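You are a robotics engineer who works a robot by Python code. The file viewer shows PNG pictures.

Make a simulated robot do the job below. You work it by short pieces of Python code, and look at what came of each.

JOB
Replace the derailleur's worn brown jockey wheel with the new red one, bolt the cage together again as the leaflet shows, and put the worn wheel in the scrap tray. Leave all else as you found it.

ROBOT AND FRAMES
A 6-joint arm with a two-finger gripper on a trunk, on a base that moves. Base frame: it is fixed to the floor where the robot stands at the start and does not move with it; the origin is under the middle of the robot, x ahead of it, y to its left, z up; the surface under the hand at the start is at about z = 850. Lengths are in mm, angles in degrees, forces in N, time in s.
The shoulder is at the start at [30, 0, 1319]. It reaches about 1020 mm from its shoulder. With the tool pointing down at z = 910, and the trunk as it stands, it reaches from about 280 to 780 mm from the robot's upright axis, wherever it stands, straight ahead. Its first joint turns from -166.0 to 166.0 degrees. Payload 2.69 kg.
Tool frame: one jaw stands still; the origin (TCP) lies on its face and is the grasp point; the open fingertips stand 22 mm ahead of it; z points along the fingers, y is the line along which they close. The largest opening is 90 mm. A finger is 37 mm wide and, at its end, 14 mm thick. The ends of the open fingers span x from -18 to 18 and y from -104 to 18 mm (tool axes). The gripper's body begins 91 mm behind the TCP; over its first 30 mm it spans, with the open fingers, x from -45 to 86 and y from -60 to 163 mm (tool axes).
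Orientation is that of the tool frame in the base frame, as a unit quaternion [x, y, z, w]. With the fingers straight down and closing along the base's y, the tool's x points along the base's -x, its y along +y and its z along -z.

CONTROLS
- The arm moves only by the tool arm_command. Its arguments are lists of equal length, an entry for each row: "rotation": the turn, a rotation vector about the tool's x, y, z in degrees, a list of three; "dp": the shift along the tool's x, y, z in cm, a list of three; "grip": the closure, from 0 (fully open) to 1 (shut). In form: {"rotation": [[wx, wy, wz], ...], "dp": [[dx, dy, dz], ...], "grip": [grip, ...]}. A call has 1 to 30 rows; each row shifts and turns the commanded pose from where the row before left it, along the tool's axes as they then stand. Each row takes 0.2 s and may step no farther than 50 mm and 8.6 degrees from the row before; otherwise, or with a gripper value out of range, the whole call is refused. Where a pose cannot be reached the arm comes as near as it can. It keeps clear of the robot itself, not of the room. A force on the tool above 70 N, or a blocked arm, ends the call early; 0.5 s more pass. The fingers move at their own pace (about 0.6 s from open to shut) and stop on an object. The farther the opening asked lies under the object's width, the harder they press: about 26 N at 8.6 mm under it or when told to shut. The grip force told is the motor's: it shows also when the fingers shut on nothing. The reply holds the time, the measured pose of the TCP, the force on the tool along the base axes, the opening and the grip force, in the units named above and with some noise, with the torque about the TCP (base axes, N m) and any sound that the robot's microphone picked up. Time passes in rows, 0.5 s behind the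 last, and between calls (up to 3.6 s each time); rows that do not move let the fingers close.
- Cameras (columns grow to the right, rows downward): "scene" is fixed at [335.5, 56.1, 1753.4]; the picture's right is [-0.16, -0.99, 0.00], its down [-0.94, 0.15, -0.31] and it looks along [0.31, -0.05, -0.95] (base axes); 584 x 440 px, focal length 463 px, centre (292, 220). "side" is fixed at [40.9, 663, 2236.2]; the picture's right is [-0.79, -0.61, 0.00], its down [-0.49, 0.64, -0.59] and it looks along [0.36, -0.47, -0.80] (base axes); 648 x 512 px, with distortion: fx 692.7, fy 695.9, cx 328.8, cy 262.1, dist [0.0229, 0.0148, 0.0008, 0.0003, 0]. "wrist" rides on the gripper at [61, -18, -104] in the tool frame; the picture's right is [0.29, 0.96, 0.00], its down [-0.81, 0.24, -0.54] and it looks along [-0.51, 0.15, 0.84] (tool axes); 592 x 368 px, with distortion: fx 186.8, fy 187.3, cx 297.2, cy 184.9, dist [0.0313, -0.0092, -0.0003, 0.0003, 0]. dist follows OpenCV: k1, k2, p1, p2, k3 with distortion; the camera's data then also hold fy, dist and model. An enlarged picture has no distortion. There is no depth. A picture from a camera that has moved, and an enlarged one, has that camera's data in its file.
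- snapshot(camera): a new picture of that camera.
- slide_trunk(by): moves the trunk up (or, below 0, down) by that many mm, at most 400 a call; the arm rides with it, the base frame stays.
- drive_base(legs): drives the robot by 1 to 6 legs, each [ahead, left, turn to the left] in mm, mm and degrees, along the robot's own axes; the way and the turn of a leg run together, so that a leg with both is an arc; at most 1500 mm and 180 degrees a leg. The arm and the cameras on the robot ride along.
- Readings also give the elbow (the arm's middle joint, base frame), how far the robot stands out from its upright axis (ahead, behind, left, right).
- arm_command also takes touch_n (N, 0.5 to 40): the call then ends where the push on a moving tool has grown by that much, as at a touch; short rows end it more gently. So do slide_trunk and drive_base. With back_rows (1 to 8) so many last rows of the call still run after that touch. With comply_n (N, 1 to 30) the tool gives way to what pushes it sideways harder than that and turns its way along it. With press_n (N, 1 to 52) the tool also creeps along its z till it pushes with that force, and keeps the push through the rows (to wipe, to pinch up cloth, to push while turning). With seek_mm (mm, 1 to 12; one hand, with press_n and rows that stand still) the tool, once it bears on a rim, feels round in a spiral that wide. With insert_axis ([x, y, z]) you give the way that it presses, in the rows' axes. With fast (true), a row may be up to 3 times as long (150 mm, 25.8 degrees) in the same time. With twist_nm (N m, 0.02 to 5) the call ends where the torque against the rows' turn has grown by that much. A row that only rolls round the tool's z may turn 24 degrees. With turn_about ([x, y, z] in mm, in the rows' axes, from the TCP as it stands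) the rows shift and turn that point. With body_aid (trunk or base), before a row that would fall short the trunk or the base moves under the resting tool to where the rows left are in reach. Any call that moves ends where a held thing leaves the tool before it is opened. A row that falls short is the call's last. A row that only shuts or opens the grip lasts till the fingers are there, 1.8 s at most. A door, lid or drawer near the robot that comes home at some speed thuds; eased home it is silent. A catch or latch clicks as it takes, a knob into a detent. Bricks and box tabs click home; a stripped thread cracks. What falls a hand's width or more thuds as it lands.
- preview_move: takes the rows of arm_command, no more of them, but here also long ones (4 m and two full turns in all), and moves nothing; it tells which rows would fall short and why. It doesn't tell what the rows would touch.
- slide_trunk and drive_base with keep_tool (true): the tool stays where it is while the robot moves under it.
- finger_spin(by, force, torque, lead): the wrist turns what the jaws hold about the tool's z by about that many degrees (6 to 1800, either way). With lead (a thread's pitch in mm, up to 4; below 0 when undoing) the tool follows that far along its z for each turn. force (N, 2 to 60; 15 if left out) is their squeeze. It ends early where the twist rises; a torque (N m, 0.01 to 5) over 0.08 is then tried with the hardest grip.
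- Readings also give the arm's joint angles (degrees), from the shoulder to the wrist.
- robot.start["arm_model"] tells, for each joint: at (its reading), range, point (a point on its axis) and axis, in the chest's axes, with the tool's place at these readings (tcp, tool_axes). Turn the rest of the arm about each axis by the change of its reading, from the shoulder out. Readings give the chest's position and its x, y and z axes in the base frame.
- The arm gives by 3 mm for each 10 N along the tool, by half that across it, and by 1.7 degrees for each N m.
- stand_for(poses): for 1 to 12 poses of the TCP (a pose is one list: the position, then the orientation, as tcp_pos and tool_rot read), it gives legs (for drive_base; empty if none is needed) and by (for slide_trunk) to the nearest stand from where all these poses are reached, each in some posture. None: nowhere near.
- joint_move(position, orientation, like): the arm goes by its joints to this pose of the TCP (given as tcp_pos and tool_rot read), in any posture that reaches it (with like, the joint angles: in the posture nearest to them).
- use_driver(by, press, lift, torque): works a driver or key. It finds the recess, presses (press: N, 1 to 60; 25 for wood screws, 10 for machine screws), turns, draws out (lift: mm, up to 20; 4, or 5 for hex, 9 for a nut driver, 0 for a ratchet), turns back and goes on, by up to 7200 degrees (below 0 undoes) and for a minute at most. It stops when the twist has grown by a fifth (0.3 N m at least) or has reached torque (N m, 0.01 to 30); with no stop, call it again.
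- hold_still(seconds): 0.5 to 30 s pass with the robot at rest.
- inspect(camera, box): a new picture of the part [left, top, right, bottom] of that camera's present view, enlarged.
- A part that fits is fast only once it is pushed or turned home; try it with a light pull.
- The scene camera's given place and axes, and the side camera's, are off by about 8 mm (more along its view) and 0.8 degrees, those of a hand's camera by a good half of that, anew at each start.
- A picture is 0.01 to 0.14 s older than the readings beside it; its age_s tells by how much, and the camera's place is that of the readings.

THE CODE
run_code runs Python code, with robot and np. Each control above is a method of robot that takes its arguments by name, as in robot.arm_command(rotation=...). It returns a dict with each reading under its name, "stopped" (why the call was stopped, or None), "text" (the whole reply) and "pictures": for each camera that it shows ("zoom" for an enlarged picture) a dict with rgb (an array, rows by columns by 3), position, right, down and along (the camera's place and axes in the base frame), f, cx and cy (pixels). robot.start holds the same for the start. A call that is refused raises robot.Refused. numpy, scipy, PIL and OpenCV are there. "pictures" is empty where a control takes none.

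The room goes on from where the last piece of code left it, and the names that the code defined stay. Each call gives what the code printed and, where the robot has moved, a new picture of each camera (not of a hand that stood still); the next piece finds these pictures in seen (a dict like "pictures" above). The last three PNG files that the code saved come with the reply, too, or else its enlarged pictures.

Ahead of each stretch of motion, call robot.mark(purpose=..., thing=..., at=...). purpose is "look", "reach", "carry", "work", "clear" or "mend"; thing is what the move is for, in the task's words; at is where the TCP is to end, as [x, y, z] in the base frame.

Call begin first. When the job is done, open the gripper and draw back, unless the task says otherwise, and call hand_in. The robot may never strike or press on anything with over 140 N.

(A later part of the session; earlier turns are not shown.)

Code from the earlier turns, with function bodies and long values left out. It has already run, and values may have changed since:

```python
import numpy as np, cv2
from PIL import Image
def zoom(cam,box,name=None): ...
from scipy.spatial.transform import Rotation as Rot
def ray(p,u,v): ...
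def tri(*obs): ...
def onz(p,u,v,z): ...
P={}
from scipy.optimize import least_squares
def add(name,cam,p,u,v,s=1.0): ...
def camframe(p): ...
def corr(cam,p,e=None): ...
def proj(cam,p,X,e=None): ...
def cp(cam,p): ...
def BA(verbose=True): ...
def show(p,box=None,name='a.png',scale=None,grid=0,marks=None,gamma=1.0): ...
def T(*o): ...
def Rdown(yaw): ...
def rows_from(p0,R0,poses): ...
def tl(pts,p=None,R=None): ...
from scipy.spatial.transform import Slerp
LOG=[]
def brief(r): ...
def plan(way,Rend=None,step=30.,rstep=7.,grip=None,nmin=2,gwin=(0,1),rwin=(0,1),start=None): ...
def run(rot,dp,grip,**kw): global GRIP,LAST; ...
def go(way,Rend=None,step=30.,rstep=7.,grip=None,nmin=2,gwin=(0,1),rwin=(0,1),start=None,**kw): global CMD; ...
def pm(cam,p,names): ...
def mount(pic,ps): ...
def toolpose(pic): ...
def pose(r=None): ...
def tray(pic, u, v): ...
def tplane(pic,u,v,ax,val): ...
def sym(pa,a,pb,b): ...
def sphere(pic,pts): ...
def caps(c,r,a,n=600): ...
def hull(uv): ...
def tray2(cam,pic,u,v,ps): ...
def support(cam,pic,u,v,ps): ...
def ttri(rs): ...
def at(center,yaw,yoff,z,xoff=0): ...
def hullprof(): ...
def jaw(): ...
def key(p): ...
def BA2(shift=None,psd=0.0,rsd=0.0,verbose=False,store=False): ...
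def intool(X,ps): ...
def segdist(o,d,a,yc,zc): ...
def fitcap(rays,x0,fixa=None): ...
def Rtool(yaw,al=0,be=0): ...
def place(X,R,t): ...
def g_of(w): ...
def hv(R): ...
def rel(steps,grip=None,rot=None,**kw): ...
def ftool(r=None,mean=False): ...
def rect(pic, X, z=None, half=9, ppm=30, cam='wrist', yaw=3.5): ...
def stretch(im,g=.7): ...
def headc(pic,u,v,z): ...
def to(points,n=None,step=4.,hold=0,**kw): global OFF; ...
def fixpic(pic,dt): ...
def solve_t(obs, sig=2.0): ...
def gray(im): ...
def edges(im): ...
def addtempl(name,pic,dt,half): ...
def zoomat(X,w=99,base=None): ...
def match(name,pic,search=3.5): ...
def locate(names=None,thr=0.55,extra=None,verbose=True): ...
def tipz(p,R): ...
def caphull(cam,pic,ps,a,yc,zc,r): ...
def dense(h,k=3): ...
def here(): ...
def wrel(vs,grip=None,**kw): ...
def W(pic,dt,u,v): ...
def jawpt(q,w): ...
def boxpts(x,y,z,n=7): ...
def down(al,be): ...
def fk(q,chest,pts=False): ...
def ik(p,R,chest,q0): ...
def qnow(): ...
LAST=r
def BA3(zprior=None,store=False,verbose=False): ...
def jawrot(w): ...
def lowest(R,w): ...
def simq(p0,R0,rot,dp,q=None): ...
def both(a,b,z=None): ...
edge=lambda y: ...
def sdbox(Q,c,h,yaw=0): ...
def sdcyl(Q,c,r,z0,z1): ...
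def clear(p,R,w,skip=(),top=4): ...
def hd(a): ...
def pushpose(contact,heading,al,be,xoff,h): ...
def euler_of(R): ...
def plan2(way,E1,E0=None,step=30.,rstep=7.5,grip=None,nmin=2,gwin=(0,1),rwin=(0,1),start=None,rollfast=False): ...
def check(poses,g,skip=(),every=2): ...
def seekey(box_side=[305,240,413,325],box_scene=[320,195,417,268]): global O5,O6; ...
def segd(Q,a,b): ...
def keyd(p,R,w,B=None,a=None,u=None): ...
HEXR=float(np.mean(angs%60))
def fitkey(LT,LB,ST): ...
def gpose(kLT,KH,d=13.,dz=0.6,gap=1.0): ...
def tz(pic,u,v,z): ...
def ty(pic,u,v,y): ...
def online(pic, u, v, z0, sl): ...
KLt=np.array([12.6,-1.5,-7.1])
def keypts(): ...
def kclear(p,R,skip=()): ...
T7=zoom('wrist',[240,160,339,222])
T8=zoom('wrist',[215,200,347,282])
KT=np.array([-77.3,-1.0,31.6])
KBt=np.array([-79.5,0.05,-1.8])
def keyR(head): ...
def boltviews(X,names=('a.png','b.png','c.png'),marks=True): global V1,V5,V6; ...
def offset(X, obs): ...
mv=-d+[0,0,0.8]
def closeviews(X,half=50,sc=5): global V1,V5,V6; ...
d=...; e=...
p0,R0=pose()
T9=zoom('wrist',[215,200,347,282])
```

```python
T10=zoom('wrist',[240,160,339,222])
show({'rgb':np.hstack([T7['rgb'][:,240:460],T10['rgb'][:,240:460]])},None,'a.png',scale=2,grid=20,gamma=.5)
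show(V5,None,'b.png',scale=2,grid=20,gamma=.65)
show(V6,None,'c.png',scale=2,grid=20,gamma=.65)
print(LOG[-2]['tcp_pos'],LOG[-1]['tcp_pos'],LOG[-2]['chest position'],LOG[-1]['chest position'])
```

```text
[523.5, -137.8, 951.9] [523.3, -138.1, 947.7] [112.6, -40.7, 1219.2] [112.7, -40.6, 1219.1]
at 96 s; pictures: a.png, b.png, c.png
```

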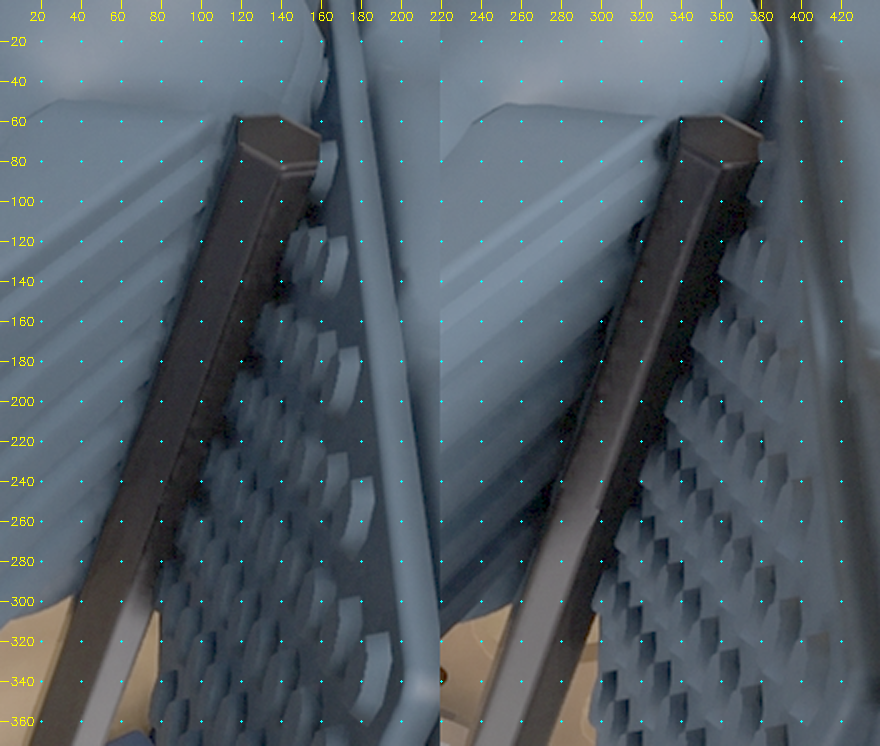

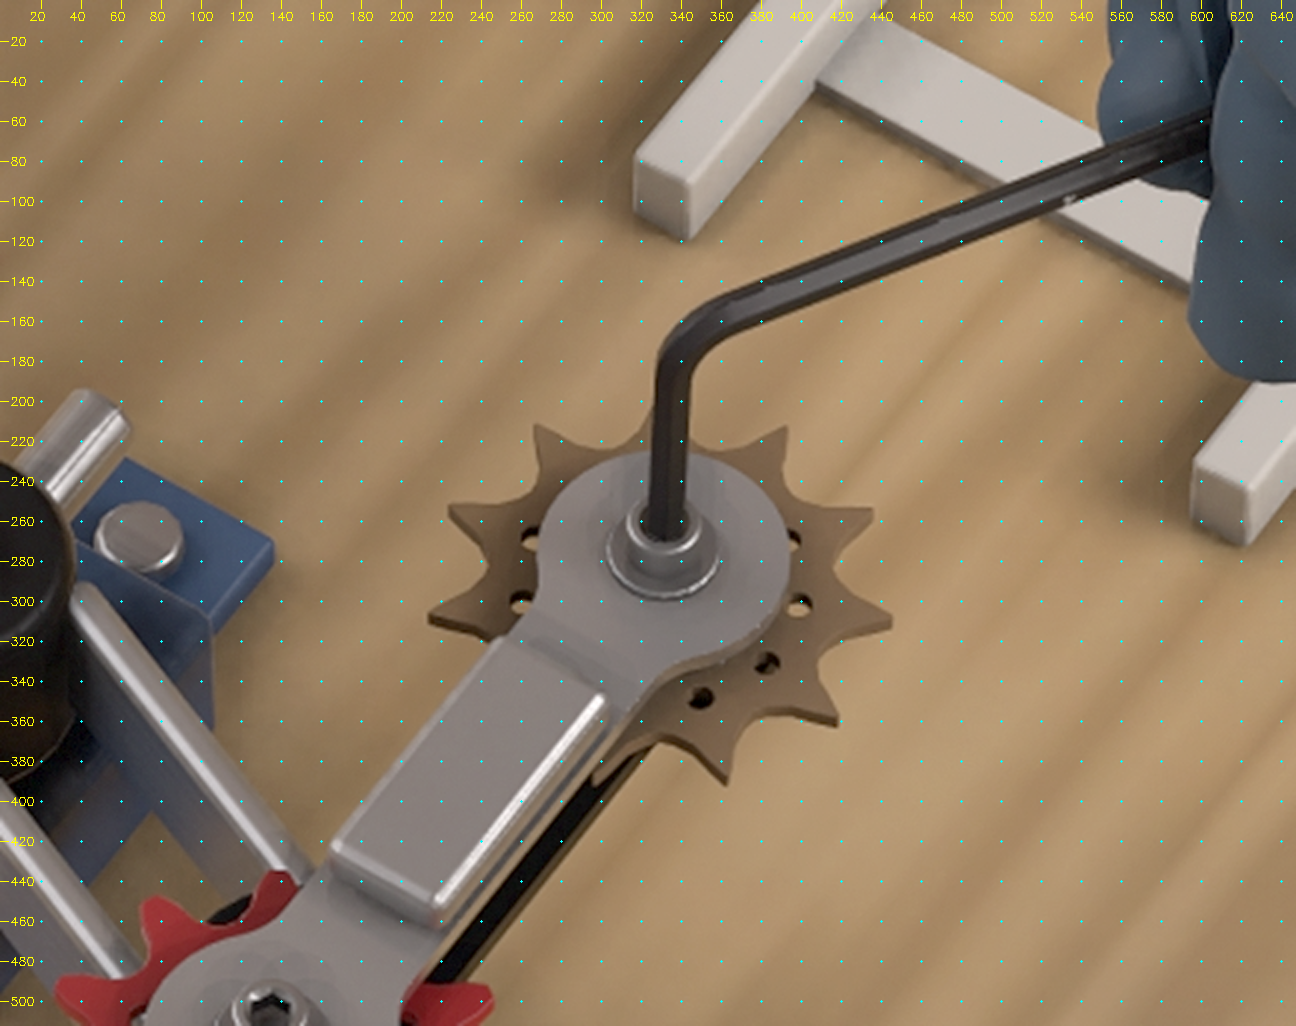

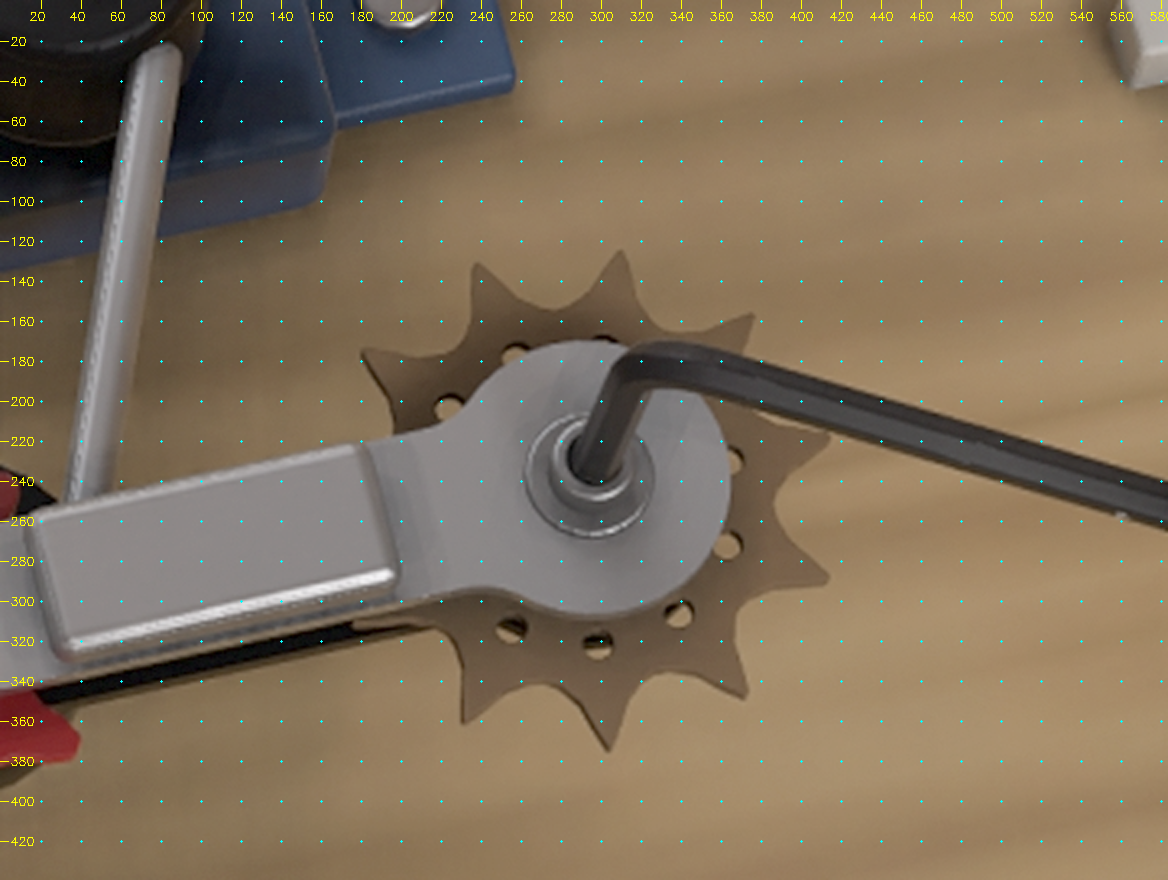

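```python
def relpt(obs): return offset(P['boltR'],obs)
a,e1=relpt([('side',V5,(331.5,282),(532,98),1),('scene',V6,(297,238),(559,254),1)])
b,e2=relpt([('side',V5,(331.5,260),(534,100),1),('scene',V6,(296.5,228.5),(561,257.5),1)])
print(a.round(2),b.round(2),(b-a).round(2),e1,e2)
# bend ray now
o,dd=tray(T9,252+180-220+180-180-2,272+14)
def keyin(delta):
    Rr=Rot.from_euler('y',delta,degrees=True);return KLt+Rr.apply(KBt-KLt),KLt+Rr.apply(KT-KLt)
p0,R0=pose()
for dl in (-3,-2.5,-2,-1.5,0):
    B,T=keyin(dl);print(dl,B.round(1),T.round(1),proj('wrist',T9,p0+R0.apply(B)).round(1))
print('bolt px',proj('wrist',T9,P['boltR']))
```

```text
[-22.2 -39.5  42.2] [-21.6 -41.9  30.4] [  0.6  -2.4 -11.8] [ 0.1  0.  -0.  -0.1] [ 0.3  0.1 -0.1 -0.2]
-3 [-79.7   0.   -6.6] [-79.2  -1.   26.8] [247.4 309.7]
-2.5 [-79.6   0.1  -5.8] [-78.9  -1.   27.6] [247.9 305.6]
-2 [-79.6   0.1  -5. ] [-78.6  -1.   28.4] [248.4 301.6]
-1.5 [-79.6   0.   -4.2] [-78.3  -1.   29.2] [249.  297.5]
0 [-79.5   0.1  -1.8] [-77.3  -1.   31.6] [250.7 285.4]
bolt px [262.2 165.3]
at 96 s; pictures: none, as the robot has not moved
```

```python
KBt,KT=keyin(-1.9)
p0,R0=pose();tip0=p0+R0.apply(KT);print(tip0-P['boltR'],euler_of(R0))
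R1=keyR(HEXR+240);print(euler_of(R1))
sl=Slerp([0,1],Rot.concatenate([R0,R1])) if 'Slerp' in globals() else None
rv=(R0.inv()*R1).as_rotvec()
poses=[]
for s,dz in ((.4,0),(.8,-.2),(1,-.6),(1,-1.0),(1,-1.2),(1,-1.2),(1,-1.2)):
    R=R0*Rot.from_rotvec(rv*s);poses.append((place(tip0+[0,0,dz],R,KT),R))
rot,dp=rows_from(p0,R0,poses)
r=run(rot,dp,[1.]*len(rot))
def keycheck():
    global T9
    T9=zoom('wrist',[215,200,347,282]);p,R=pose()
    show(T9,[150,60,420,340],'b.png',scale=3,grid=20,gamma=.6,marks=[(proj('wrist',T9,p+R.apply(keypts())),(0,255,0))])
closeviews(P['boltR']);keycheck()
p0,R0=pose();print('nominal',(p0+R0.apply(KT)-P['boltR']).round(2),euler_of(R0))
```

```text
[-0.2 -0.5 -2.1] [63.3  1.6 -3.7]
[63.4  1.8 -1.9]
t 97.5 tcp [522.8, -137.6, 949.0] yaw 63.1 lean [-0.79, 2.61] F [-1.0, -1.0, -0.1] M [-0.01, 0.0, 0.01] w 0.0 gf 20.3 j7 -86.2 stop: None
    ['mean force: [-0.77, -0.4, 0.09]', "joints allow a turn about the tool's z of: [260.0, -80.0]"]
nominal [ 0.6 -1.1 -1. ] [63.2  1.8 -1.9]
at 98 s; pictures: scene, wrist, side, a.png, b.png
```

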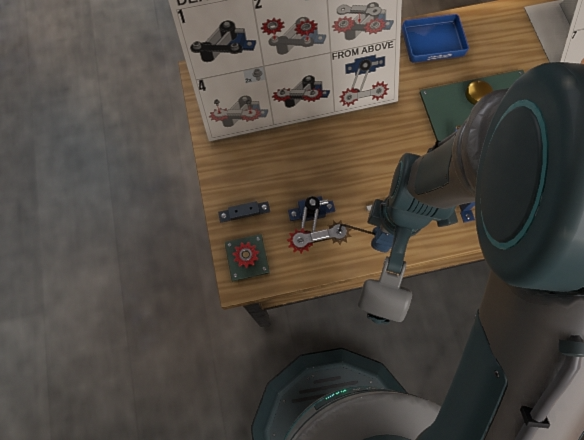

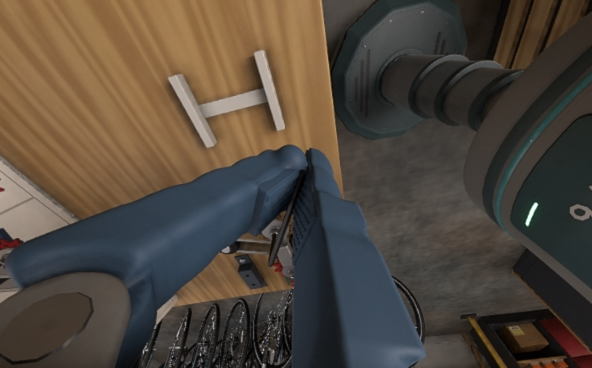

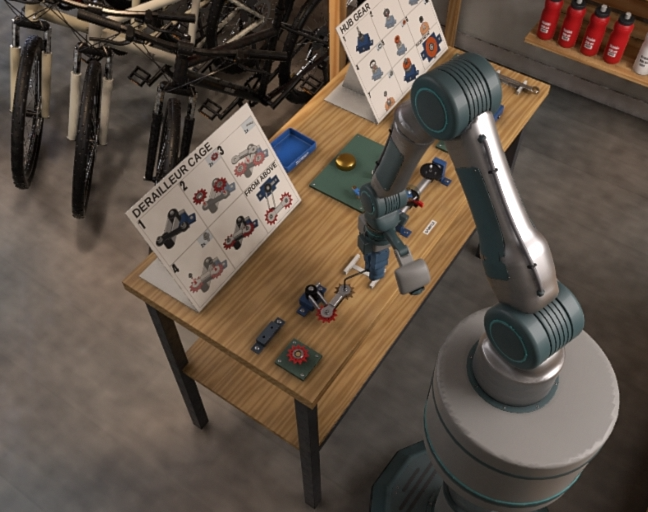

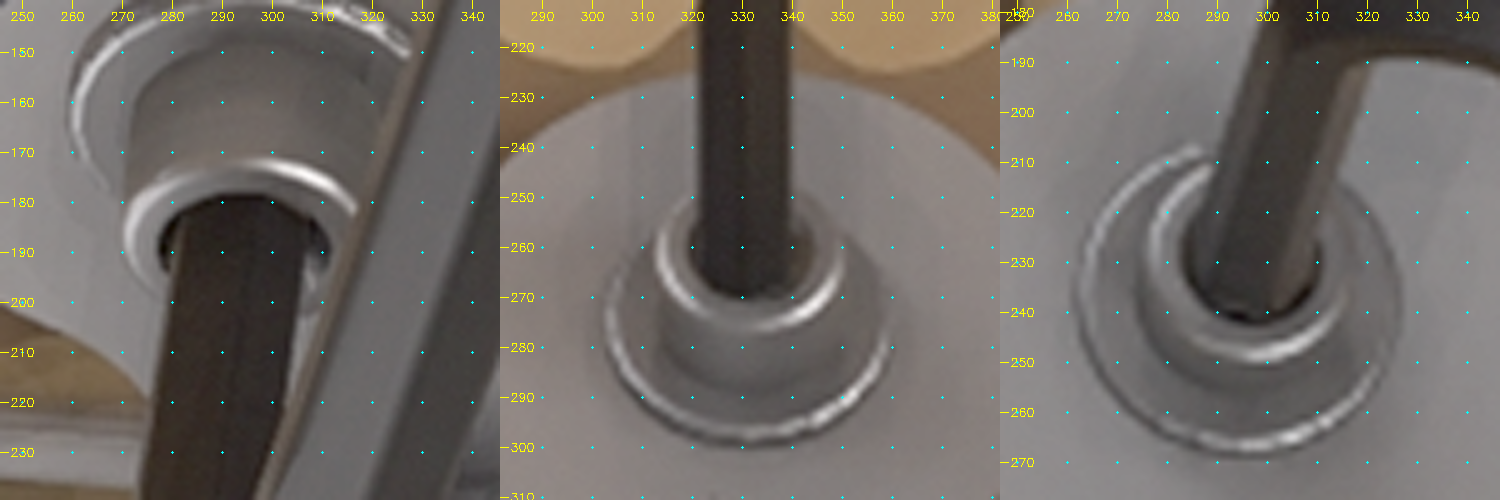

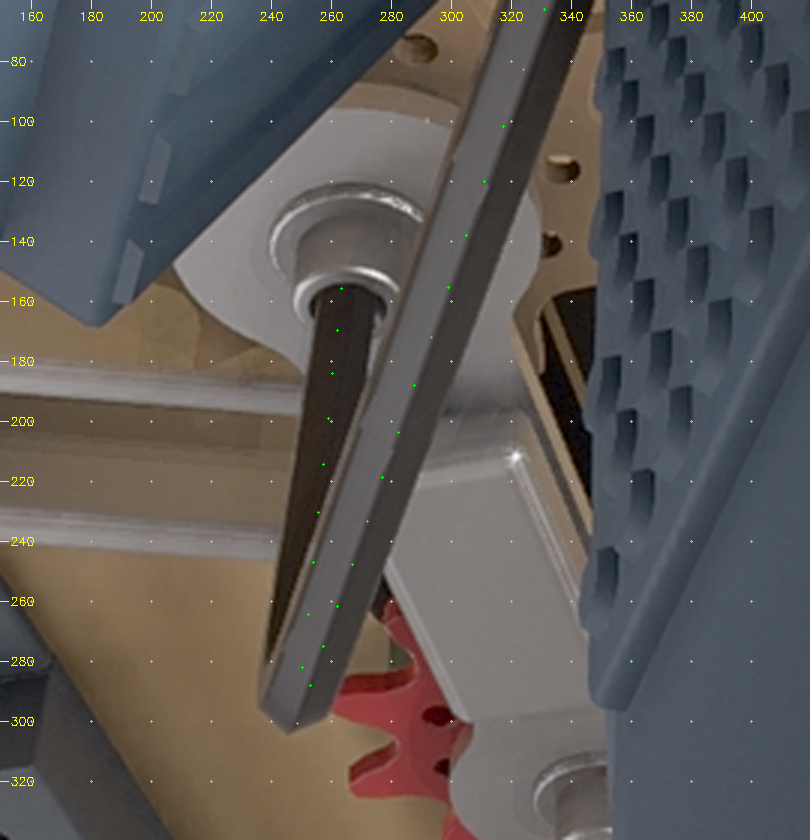

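```python
def orbrows(angs,dzs=None,pt=None,up=None):
    pt=KT if pt is None else np.array(pt,float)
    if up is None: up=pose()[1].inv().apply([0,0,1.])
    rot=[];dp=[]
    for a,dz in zip(angs,dzs if dzs is not None else [0]*len(angs)):
        rot.append((up*a).tolist());dp.append(((pt-Rot.from_rotvec(up*a,degrees=True).apply(pt)+up*dz)/10).tolist())
    return rot,dp
def torque(r=None,X=None):
    r=r or LAST;X=P['boltR'] if X is None else X
    F=np.array(r.get('mean force',r['wrist_force']),float);arm=(np.array(r['tcp_pos'])-X)/1000
    return round(float(np.cross(arm,F)[2]+r['moment'][2]),3)
rot,dp=orbrows([1.5]*8+[0,0])
robot.mark(purpose='work',thing='right cage bolt',at=place(P['boltR']-[0,0,2],keyR(HEXR+252),KT).tolist())
r=run(rot,dp,[1.]*len(rot),touch_n=9)
print('torque on hand about the bolt',torque(),ftool())
closeviews(P['boltR']);keycheck()
```

```text
t 99.7 tcp [538.3, -143.4, 948.8] yaw 75.2 lean [-1.5, 2.32] F [-0.8, 0.8, -2.2] M [-0.07, 0.06, -0.01] w 0.0 gf 20.1 j7 -95.6 stop: None
    ['mean force: [-1.07, 0.94, -1.05]', "joints allow a turn about the tool's z of: [270.0, -70.0]"]
torque on hand about the bolt -0.112 [-0.6  1.2  1.1]
at 100 s; pictures: scene, wrist, side, a.png, b.png
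```

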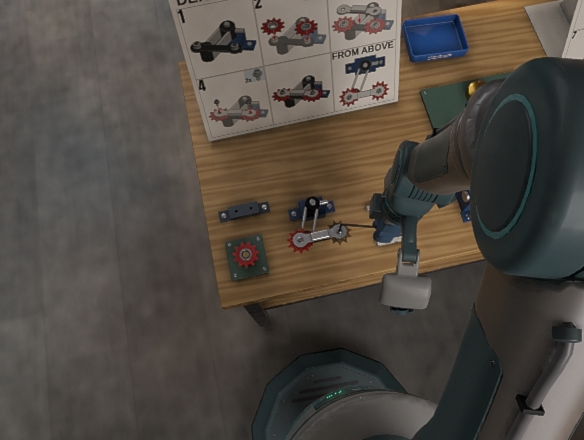

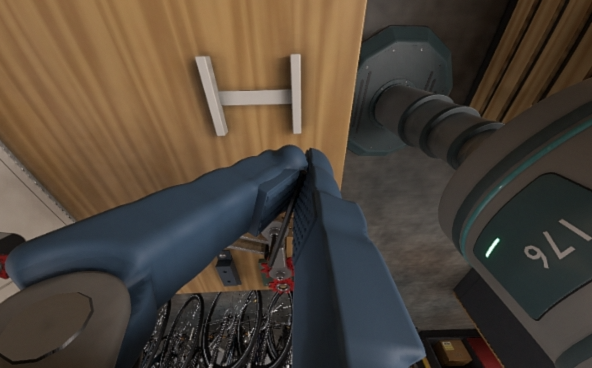

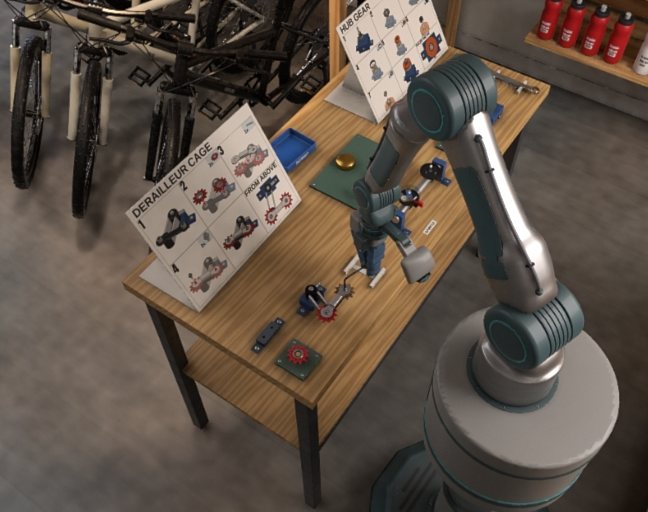

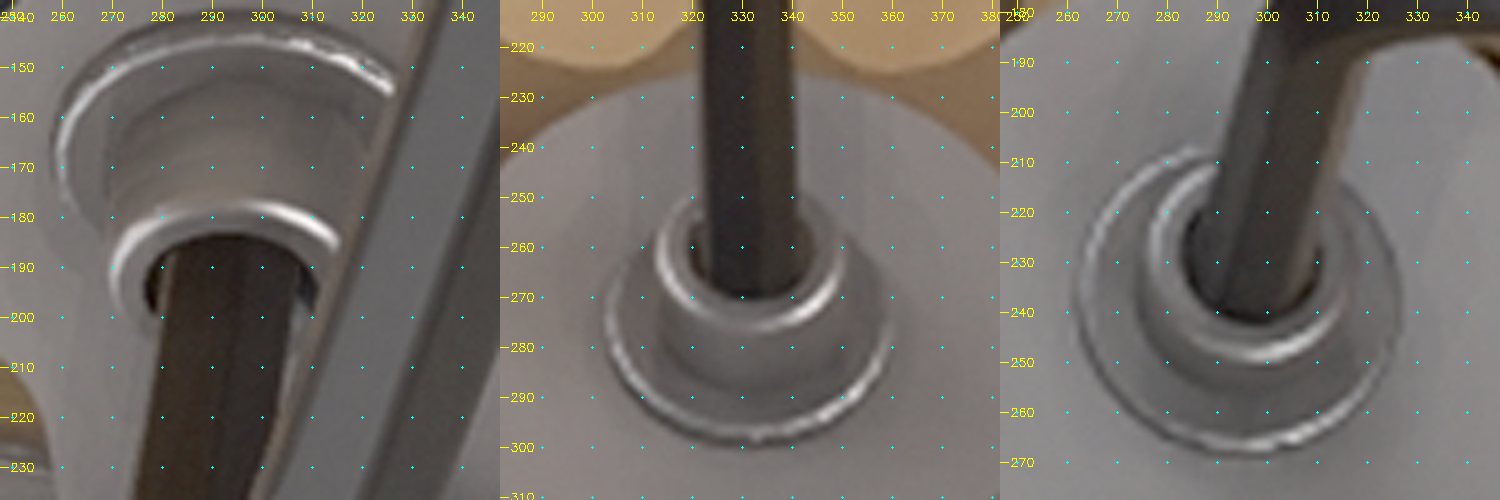

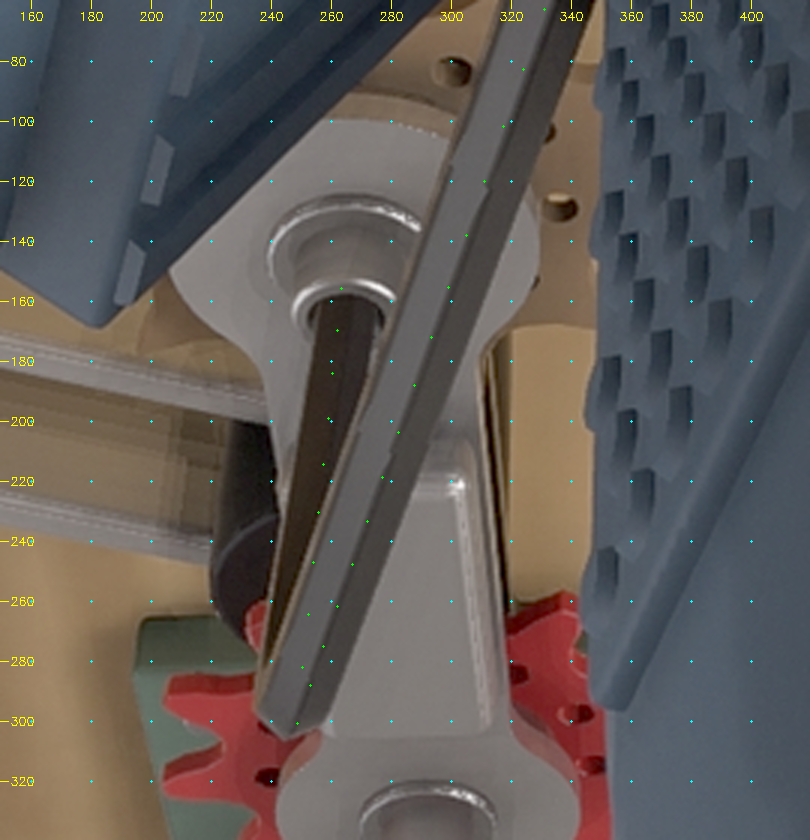

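```python
rot,dp=orbrows([1.5]*8+[0,0,0])
r=run(rot,dp,[1.]*len(rot),touch_n=9)
print('torque on hand about the bolt',torque(),ftool())
closeviews(P['boltR']);keycheck()
```

```text
t 102.1 tcp [555.8, -145.2, 948.3] yaw 87.2 lean [-1.73, 2.15] F [0.2, 2.6, -2.1] M [-0.1, -0.01, -0.02] w 0.0 gf 19.9 j7 -106.0 stop: None
    ['mean force: [-0.67, 2.52, -1.7]', "joints allow a turn about the tool's z of: [280.0, -60.0]"]
torque on hand about the bolt -0.083 [-2.4  0.7  1.8]
at 102 s; pictures: scene, wrist, side, a.png, b.png
```

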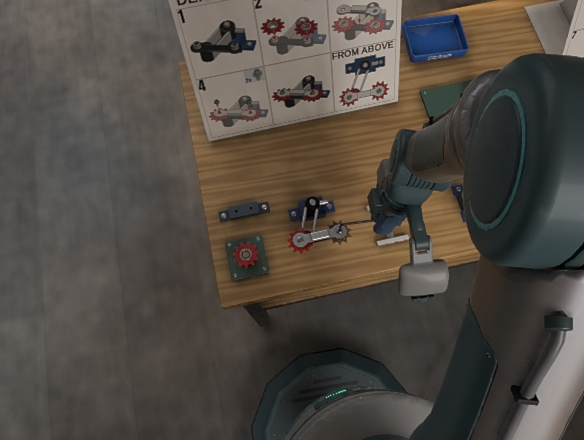

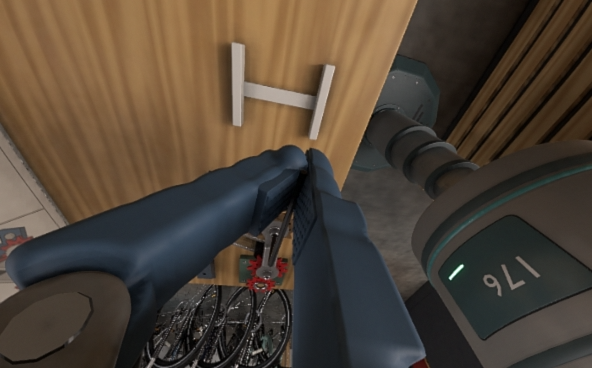

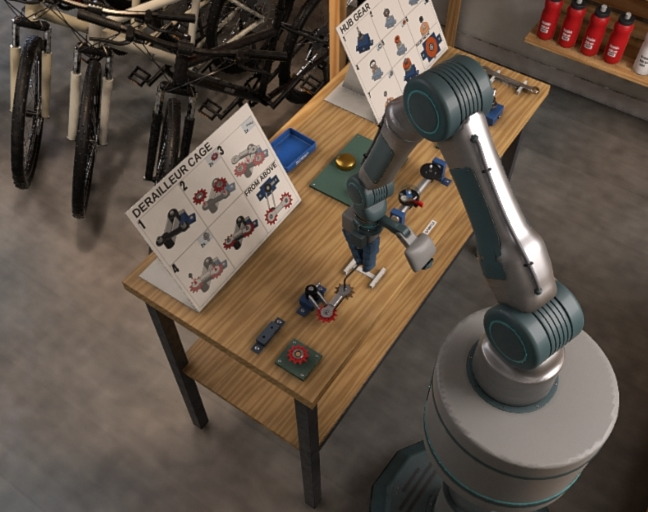

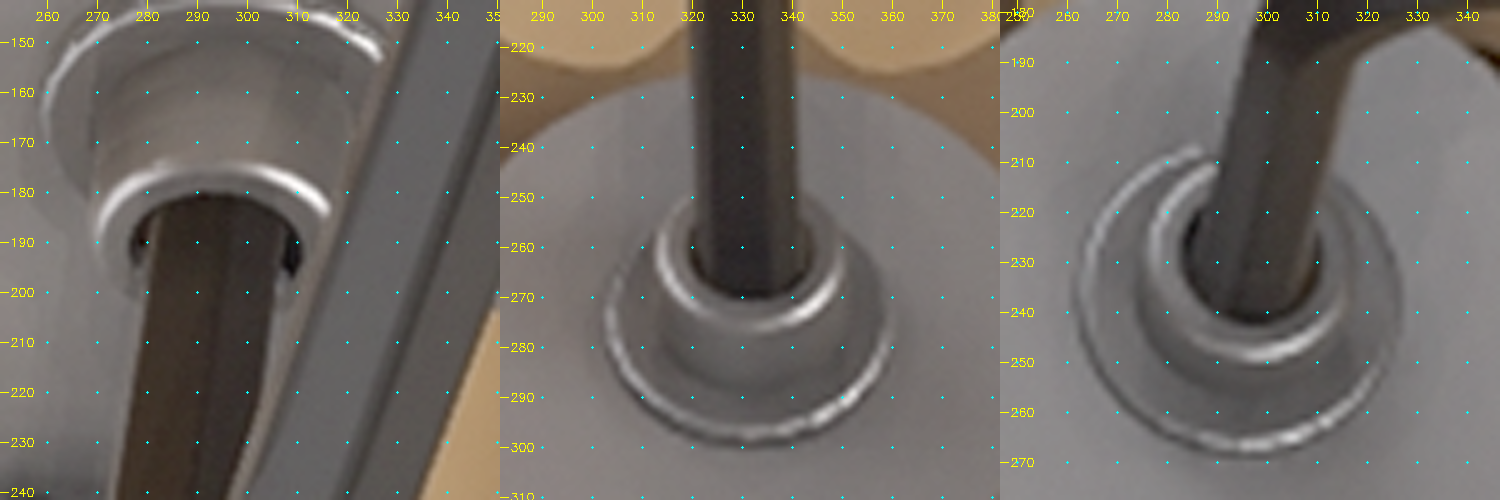

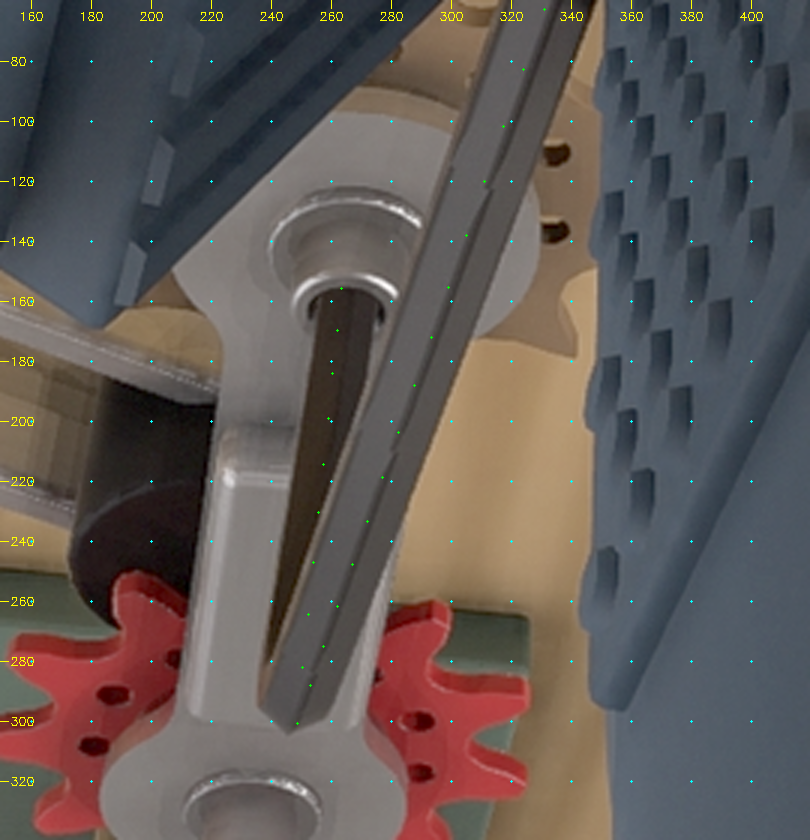

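```python
rot,dp=orbrows([2,4,5,5,5,5,4,3,0,0,0])
for i,a in enumerate([.4,.4,.2,.1,.1]): dp[i][0]-=a/10
robot.mark(purpose='work',thing='right cage bolt',at=place(P['boltR']-[0,0,2],keyR(HEXR+330),KT).tolist())
r=run(rot,dp,[1.]*len(rot),touch_n=9)
print('torque on hand about the bolt',torque(),ftool())
closeviews(P['boltR']);keycheck()
```

```text
t 104.8 tcp [599.7, -135.3, 948.0] yaw 120.5 lean [-2.77, 0.92] F [-0.8, -0.4, -0.2] M [-0.01, 0.0, -0.02] w 0.0 gf 20.5 j7 -133.0 stop: None
    ['mean force: [0.08, 0.33, 0.39]', "joints allow a turn about the tool's z of: [300.0, -40.0]"]
torque on hand about the bolt -0.001 [-0.3 -0.2 -0.4]
at 105 s; pictures: scene, wrist, side, a.png, b.png
```

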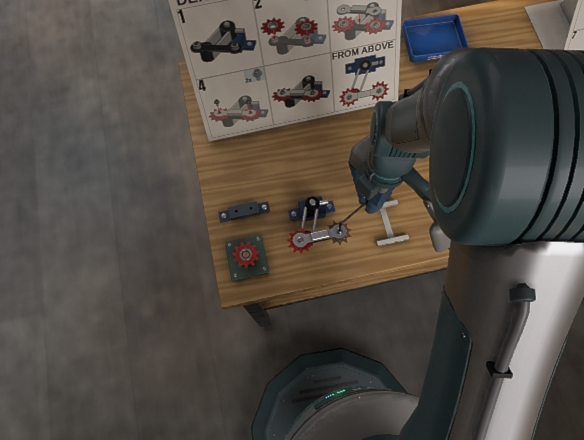

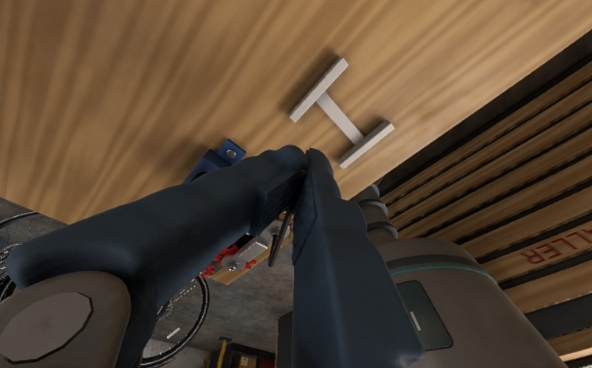

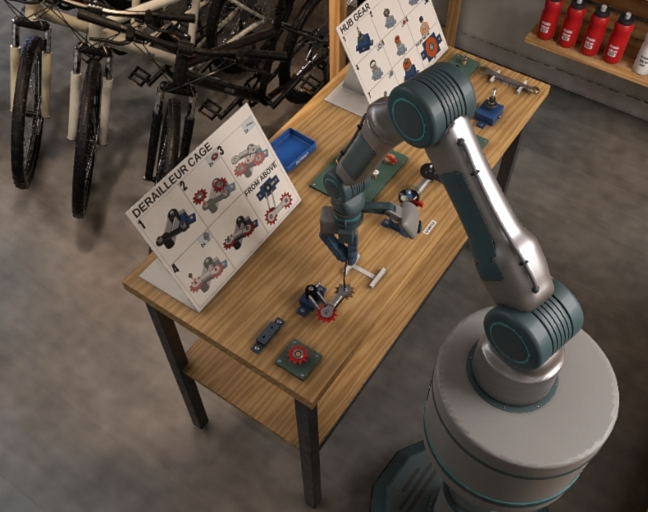

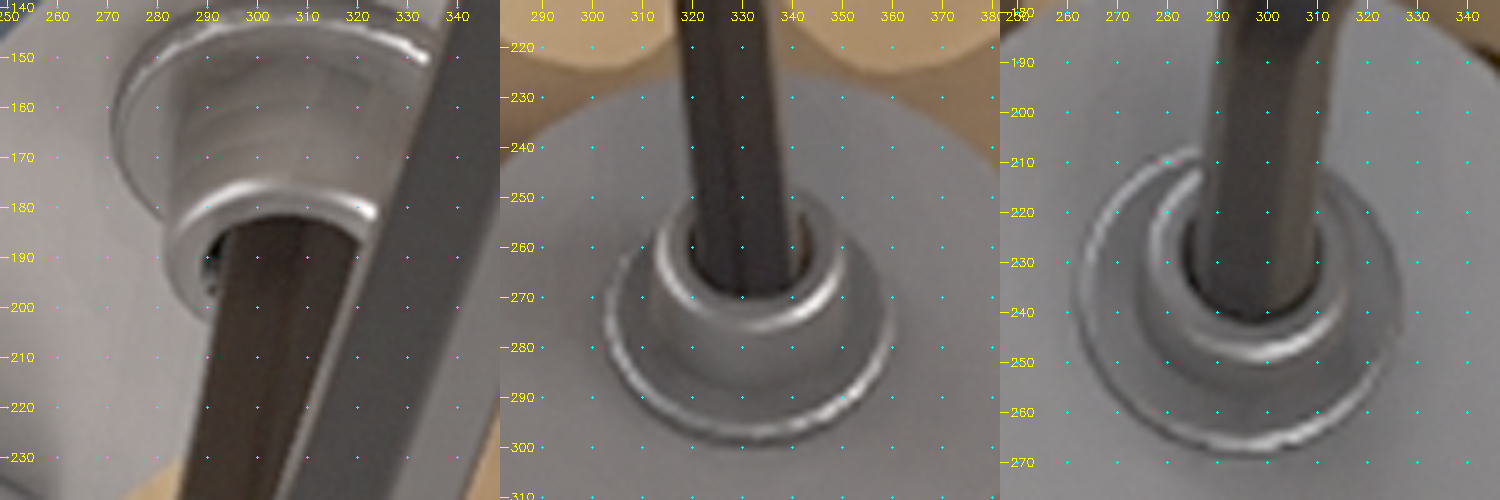

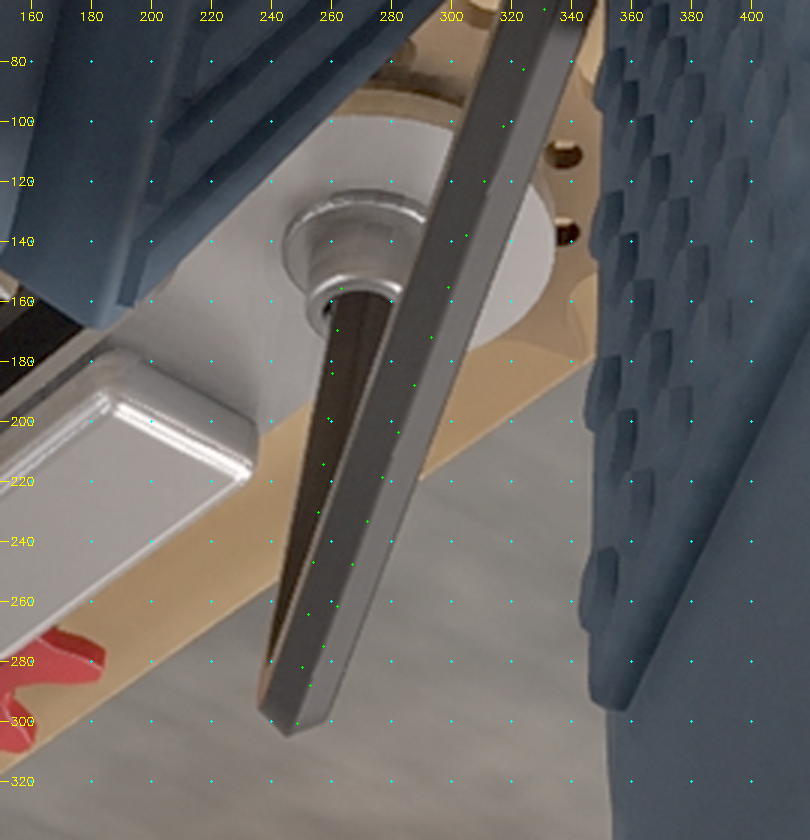

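```python
def camzoom(cam,X,w=60):
    W,H=(648,512) if cam=='side' else (584,440)
    u,v=proj(cam,CAM0[cam],X);h=w*H/W
    return zoom(cam,[int(u-w/2),int(v-h/2),int(u-w/2)+w,int(v-h/2)+int(round(h))])
CAM0={c:robot.snapshot(camera=c)['pictures'][c] for c in ('side','scene')}
def topviews(X,cams=('side','scene'),n=3,half=7,name='a.png',hexa=None,pics=()):
    ims=[]
    for cam in cams:
        acc=[rect(camzoom(cam,X),X,half=half,ppm=30,cam=cam,yaw=0).astype(float) for _ in range(n)]
        ims.append(np.mean(acc,0))
    for pic in pics: ims.append(rect(pic,X,half=half,ppm=30,cam='wrist',yaw=0).astype(float))
    out=[]
    for im in ims:
        im=(255*(im/im.max())**.7).astype(np.uint8).copy()
        if hexa is not None:
            for k in range(6):
                v=hd(hexa+60*k)*3.3;cv2.circle(im,(int((half-v[1])*30),int((half-v[0])*30)),2,(0,255,0),-1)
        out.append(im)
    Image.fromarray(np.hstack(out)).save(name);return ims
_=topviews(P['boltL'],hexa=0)
for nm in ['A1','A2','A3','A4','A5','A6','A7','A8','A9','B1','B2','B3','B4','B5','B6','B7','B8','C2','C5','C7','L1','L2','L3','L4','w1','w2','w3','w4','E1','E2','E3','E4','E5','E6','t1','t2','t3']:
    q=globals()[nm]
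    if q['rgb'].shape[1]==592:
        u,v=proj('wrist',q,P['boltL']);dd=np.array(q['position'])-P['boltL']
        if 20<u<570 and 20<v<350: print(nm,round(u),round(v),'px/mm',round(q['f']/np.linalg.norm(dd),1),'elev',round(np.degrees(np.arcsin(dd[2]/np.linalg.norm(dd)))))
```

```text
A1 350 270 px/mm 1.7 elev 47
A3 392 133 px/mm 4.1 elev 47
B1 255 275 px/mm 2.3 elev 48
B3 229 236 px/mm 5.6 elev 48
B4 288 88 px/mm 5.6 elev 48
B8 407 326 px/mm 5.6 elev 48
w2 382 173 px/mm 1.7 elev 37
w4 453 214 px/mm 3.5 elev 37
Traceback (most recent call last):
  File "code100", line 23, in <module>
    if q['rgb'].shape[1]==592:
       ~^^^^^^^
IndexError: only integers, slices (`:`), ellipsis (`...`), numpy.newaxis (`None`) and integer or boolean arrays are valid indices
at 105 s; pictures: a.png
```

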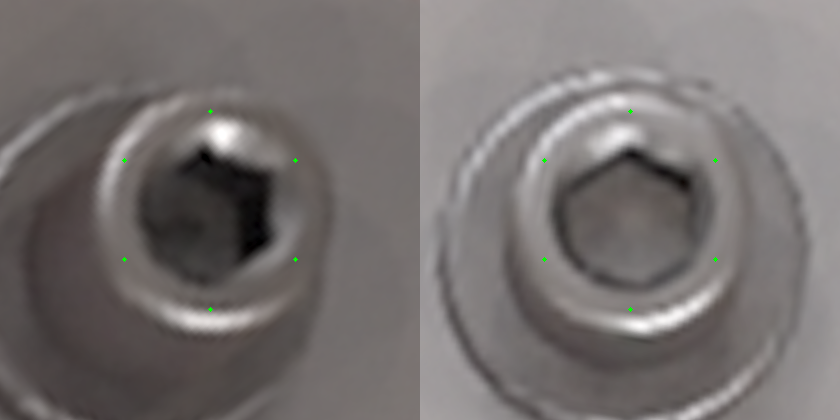

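```python
rot,dp=orbrows([3,5,7,7,6,4,1,0,0,0,0],[0,0,0,0,0,0,0.3,1.5,2.5,3,3])
r=run(rot,dp,[1.]*len(rot),touch_n=9)
print(torque(),ftool())
z=zoomat(P['boltR'])
_=topviews(P['boltR'],hexa=4.3,pics=[z]);keycheck()
```

```text
t 108.1 tcp [631.7, -101.4, 959.0] yaw 153.4 lean [-2.66, -0.78] F [0.0, -0.1, 0.6] M [-0.05, -0.04, -0.01] w 0.0 gf 20.2 j7 -158.2 stop: None
    ["joints allow a turn about the tool's z of: [330.0, -10.0]"]
-0.017 [ 0.   0.1 -0.6]
at 108 s; pictures: scene, wrist, side, a.png, b.png
```

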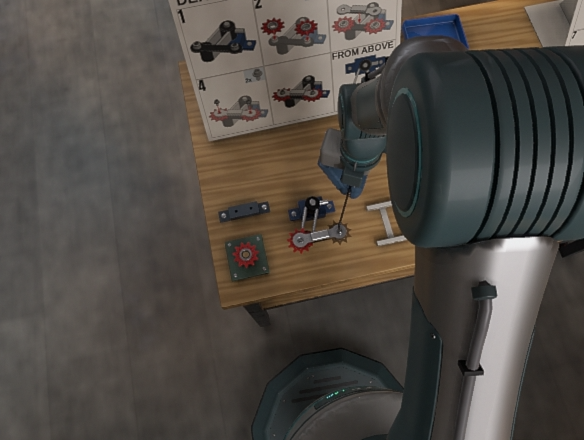

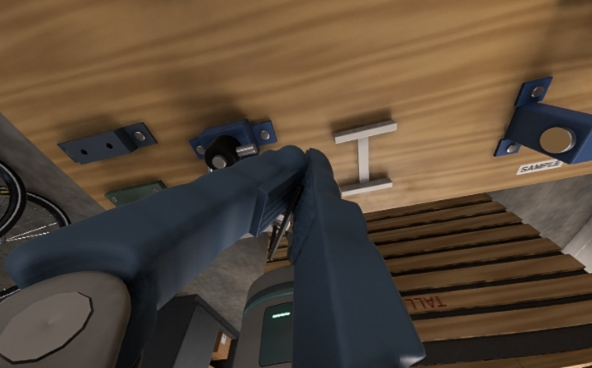

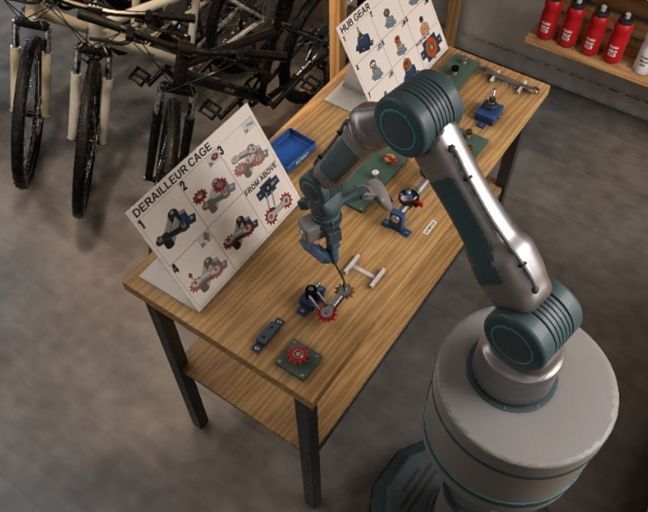

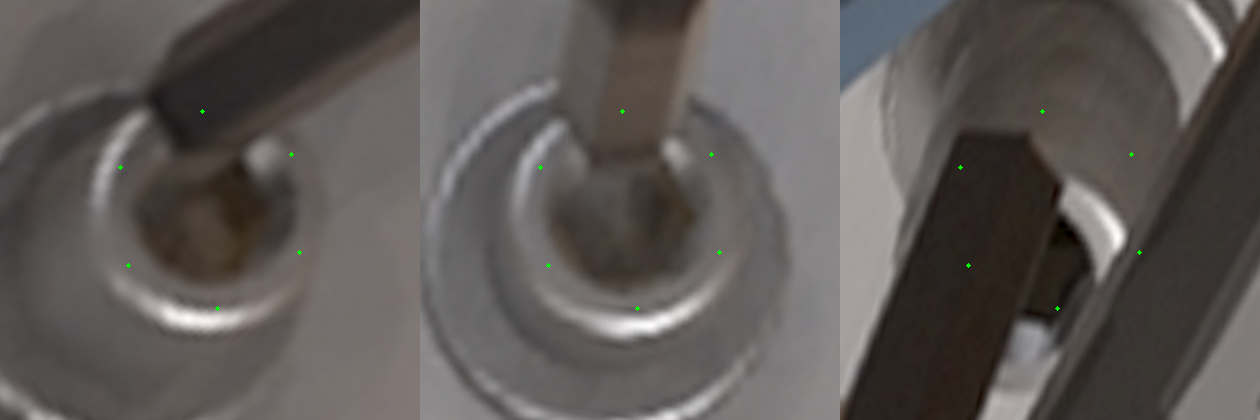

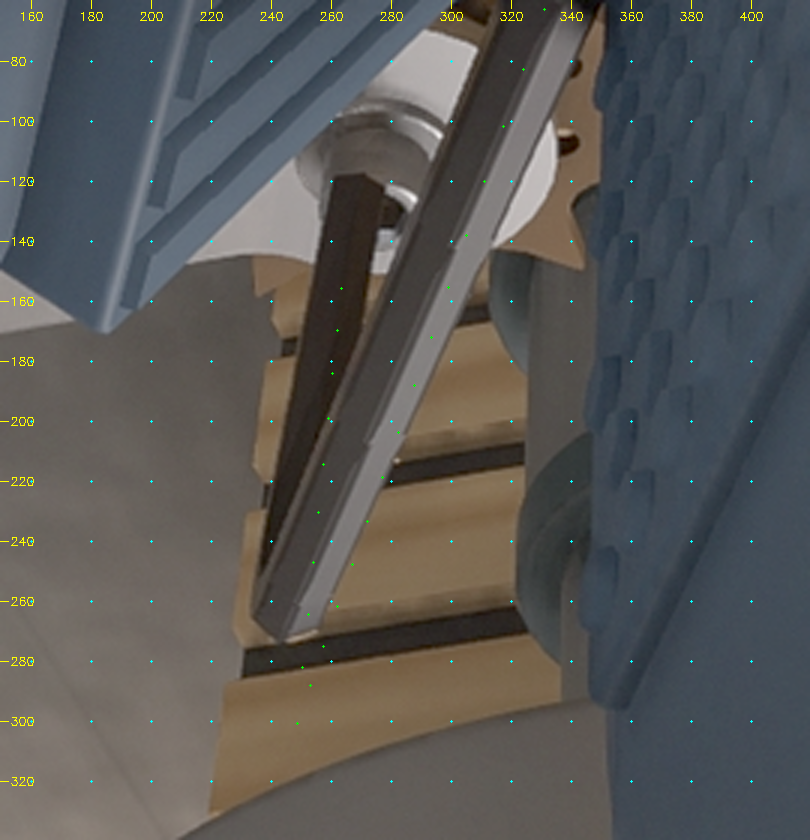

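```python
KL0=np.array([12.6,-1.5,-7.1]);KB0=np.array([-79.5,0.05,-1.8]);KT0=np.array([-77.3,-1.0,31.6])
def tproj(pic,Xt):
    p,R=toolpose(pic);return proj('wrist',pic,p+R.apply(Xt))
def fitlever(pic,bend,tip,set_=True):
    global KBt,KT,KLt
    def mk(v):
        Rr=Rot.from_rotvec(np.radians(v));return KL0+Rr.apply(KB0-KL0),KL0+Rr.apply(KT0-KL0)
    def f(v):
        B,T=mk(v);out=list(tproj(pic,B)-(np.array(bend,float)-[0.3,1.6]))
        if tip is not None: out+=list(tproj(pic,T)-tip)
        return np.r_[out,0.05*v]
    s=least_squares(f,np.zeros(3));B,T=mk(s.x);print('rot',s.x.round(1),'res',s.fun[:-3].round(1),B.round(1),T.round(1))
    if set_: KBt,KT,KLt=B,T,KL0.copy()
fitlever(T9,(243.5,273.5),(268.5,121))
p0,R0=pose();print('tip',(p0+R0.apply(KT)-P['boltR']).round(1))
T10=zoom('wrist',[240,160,339,222]);show({'rgb':np.hstack([T7['rgb'][:,240:460],T10['rgb'][:,240:460]])},None,'a.png',scale=2,grid=20,gamma=.5)
HEXL=4.0
for h in (244,304,4,184,124):
    Re=keyR(h);pe=place(P['boltL']+[0,0,-2.5],Re,KT);print(h,pe,euler_of(Re),clear(pe,Re,1,(),2),ik(pe,Re,np.array(LAST['chest position']),np.array([0,40,120,0,20,-euler_of(Re)[0]]))[0].round(0))
```

```text
rot [-2.2  2.1  1.2] res [ 0.9 -4.5 -1.   4.7] [-79.3  -1.7   1.5] [-75.9  -1.4  34.8]
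tip [4.2 0.8 3.9]
244 [519.6 -62.9 949.2] [64.1 -0.5 -5.8] [(20.9, 'fix', 'wheelR'), (22.4, 'mov', 'rib')] [   7.   33.  135.   29.   11. -100.]
304 [598.5 -58.9 949.2] [124.1  -0.5  -5.8] [(14.7, 'fix', 'discR'), (15.2, 'fix', 'wheelR')] [   5.   39.  118.   11.   27. -139.]
4 [634.4  11.5 949.2] [-175.9   -0.5   -5.8] [(28.7, 'fix', 'pivot'), (32.2, 'fix', 'links')] [ -4.  43. 109.   7.  34. 172.]
184 [476.6   3.4 949.2] [ 4.1 -0.5 -5.8] [(41.4, 'fix', 'wheelL'), (47.6, 'mov', 'wheelL')] [ -8.  30. 144. -72.   1.  76.]
124 [512.6  73.8 949.2] [-55.9  -0.5  -5.8] [(41.4, 'fix', 'wheelL'), (47.6, 'mov', 'wheelL')] [-20.  33. 133. -24.  14.  99.]
at 108 s; pictures: a.png
```

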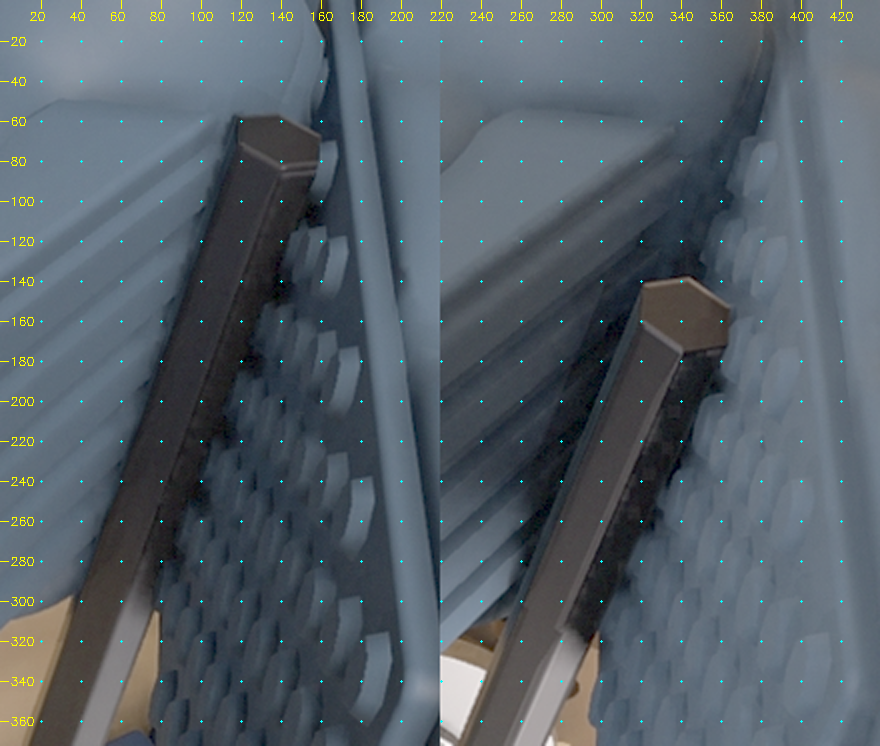

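```python
X=P['boltR']+[30,-15,25]
U5=camzoom('side',X,w=80);U6=camzoom('scene',X,w=80)
show(U5,None,'a.png',scale=2,grid=20,gamma=.65,marks=[(proj('side',U5,p0+R0.apply(keypts())),(0,255,0))])
show(U6,None,'b.png',scale=2,grid=20,gamma=.65,marks=[(proj('scene',U6,p0+R0.apply(keypts())),(0,255,0))])
show(T10,None,'c.png',scale=2,grid=20,gamma=.5)
```

```text
at 108 s; pictures: a.png, b.png, c.png
```

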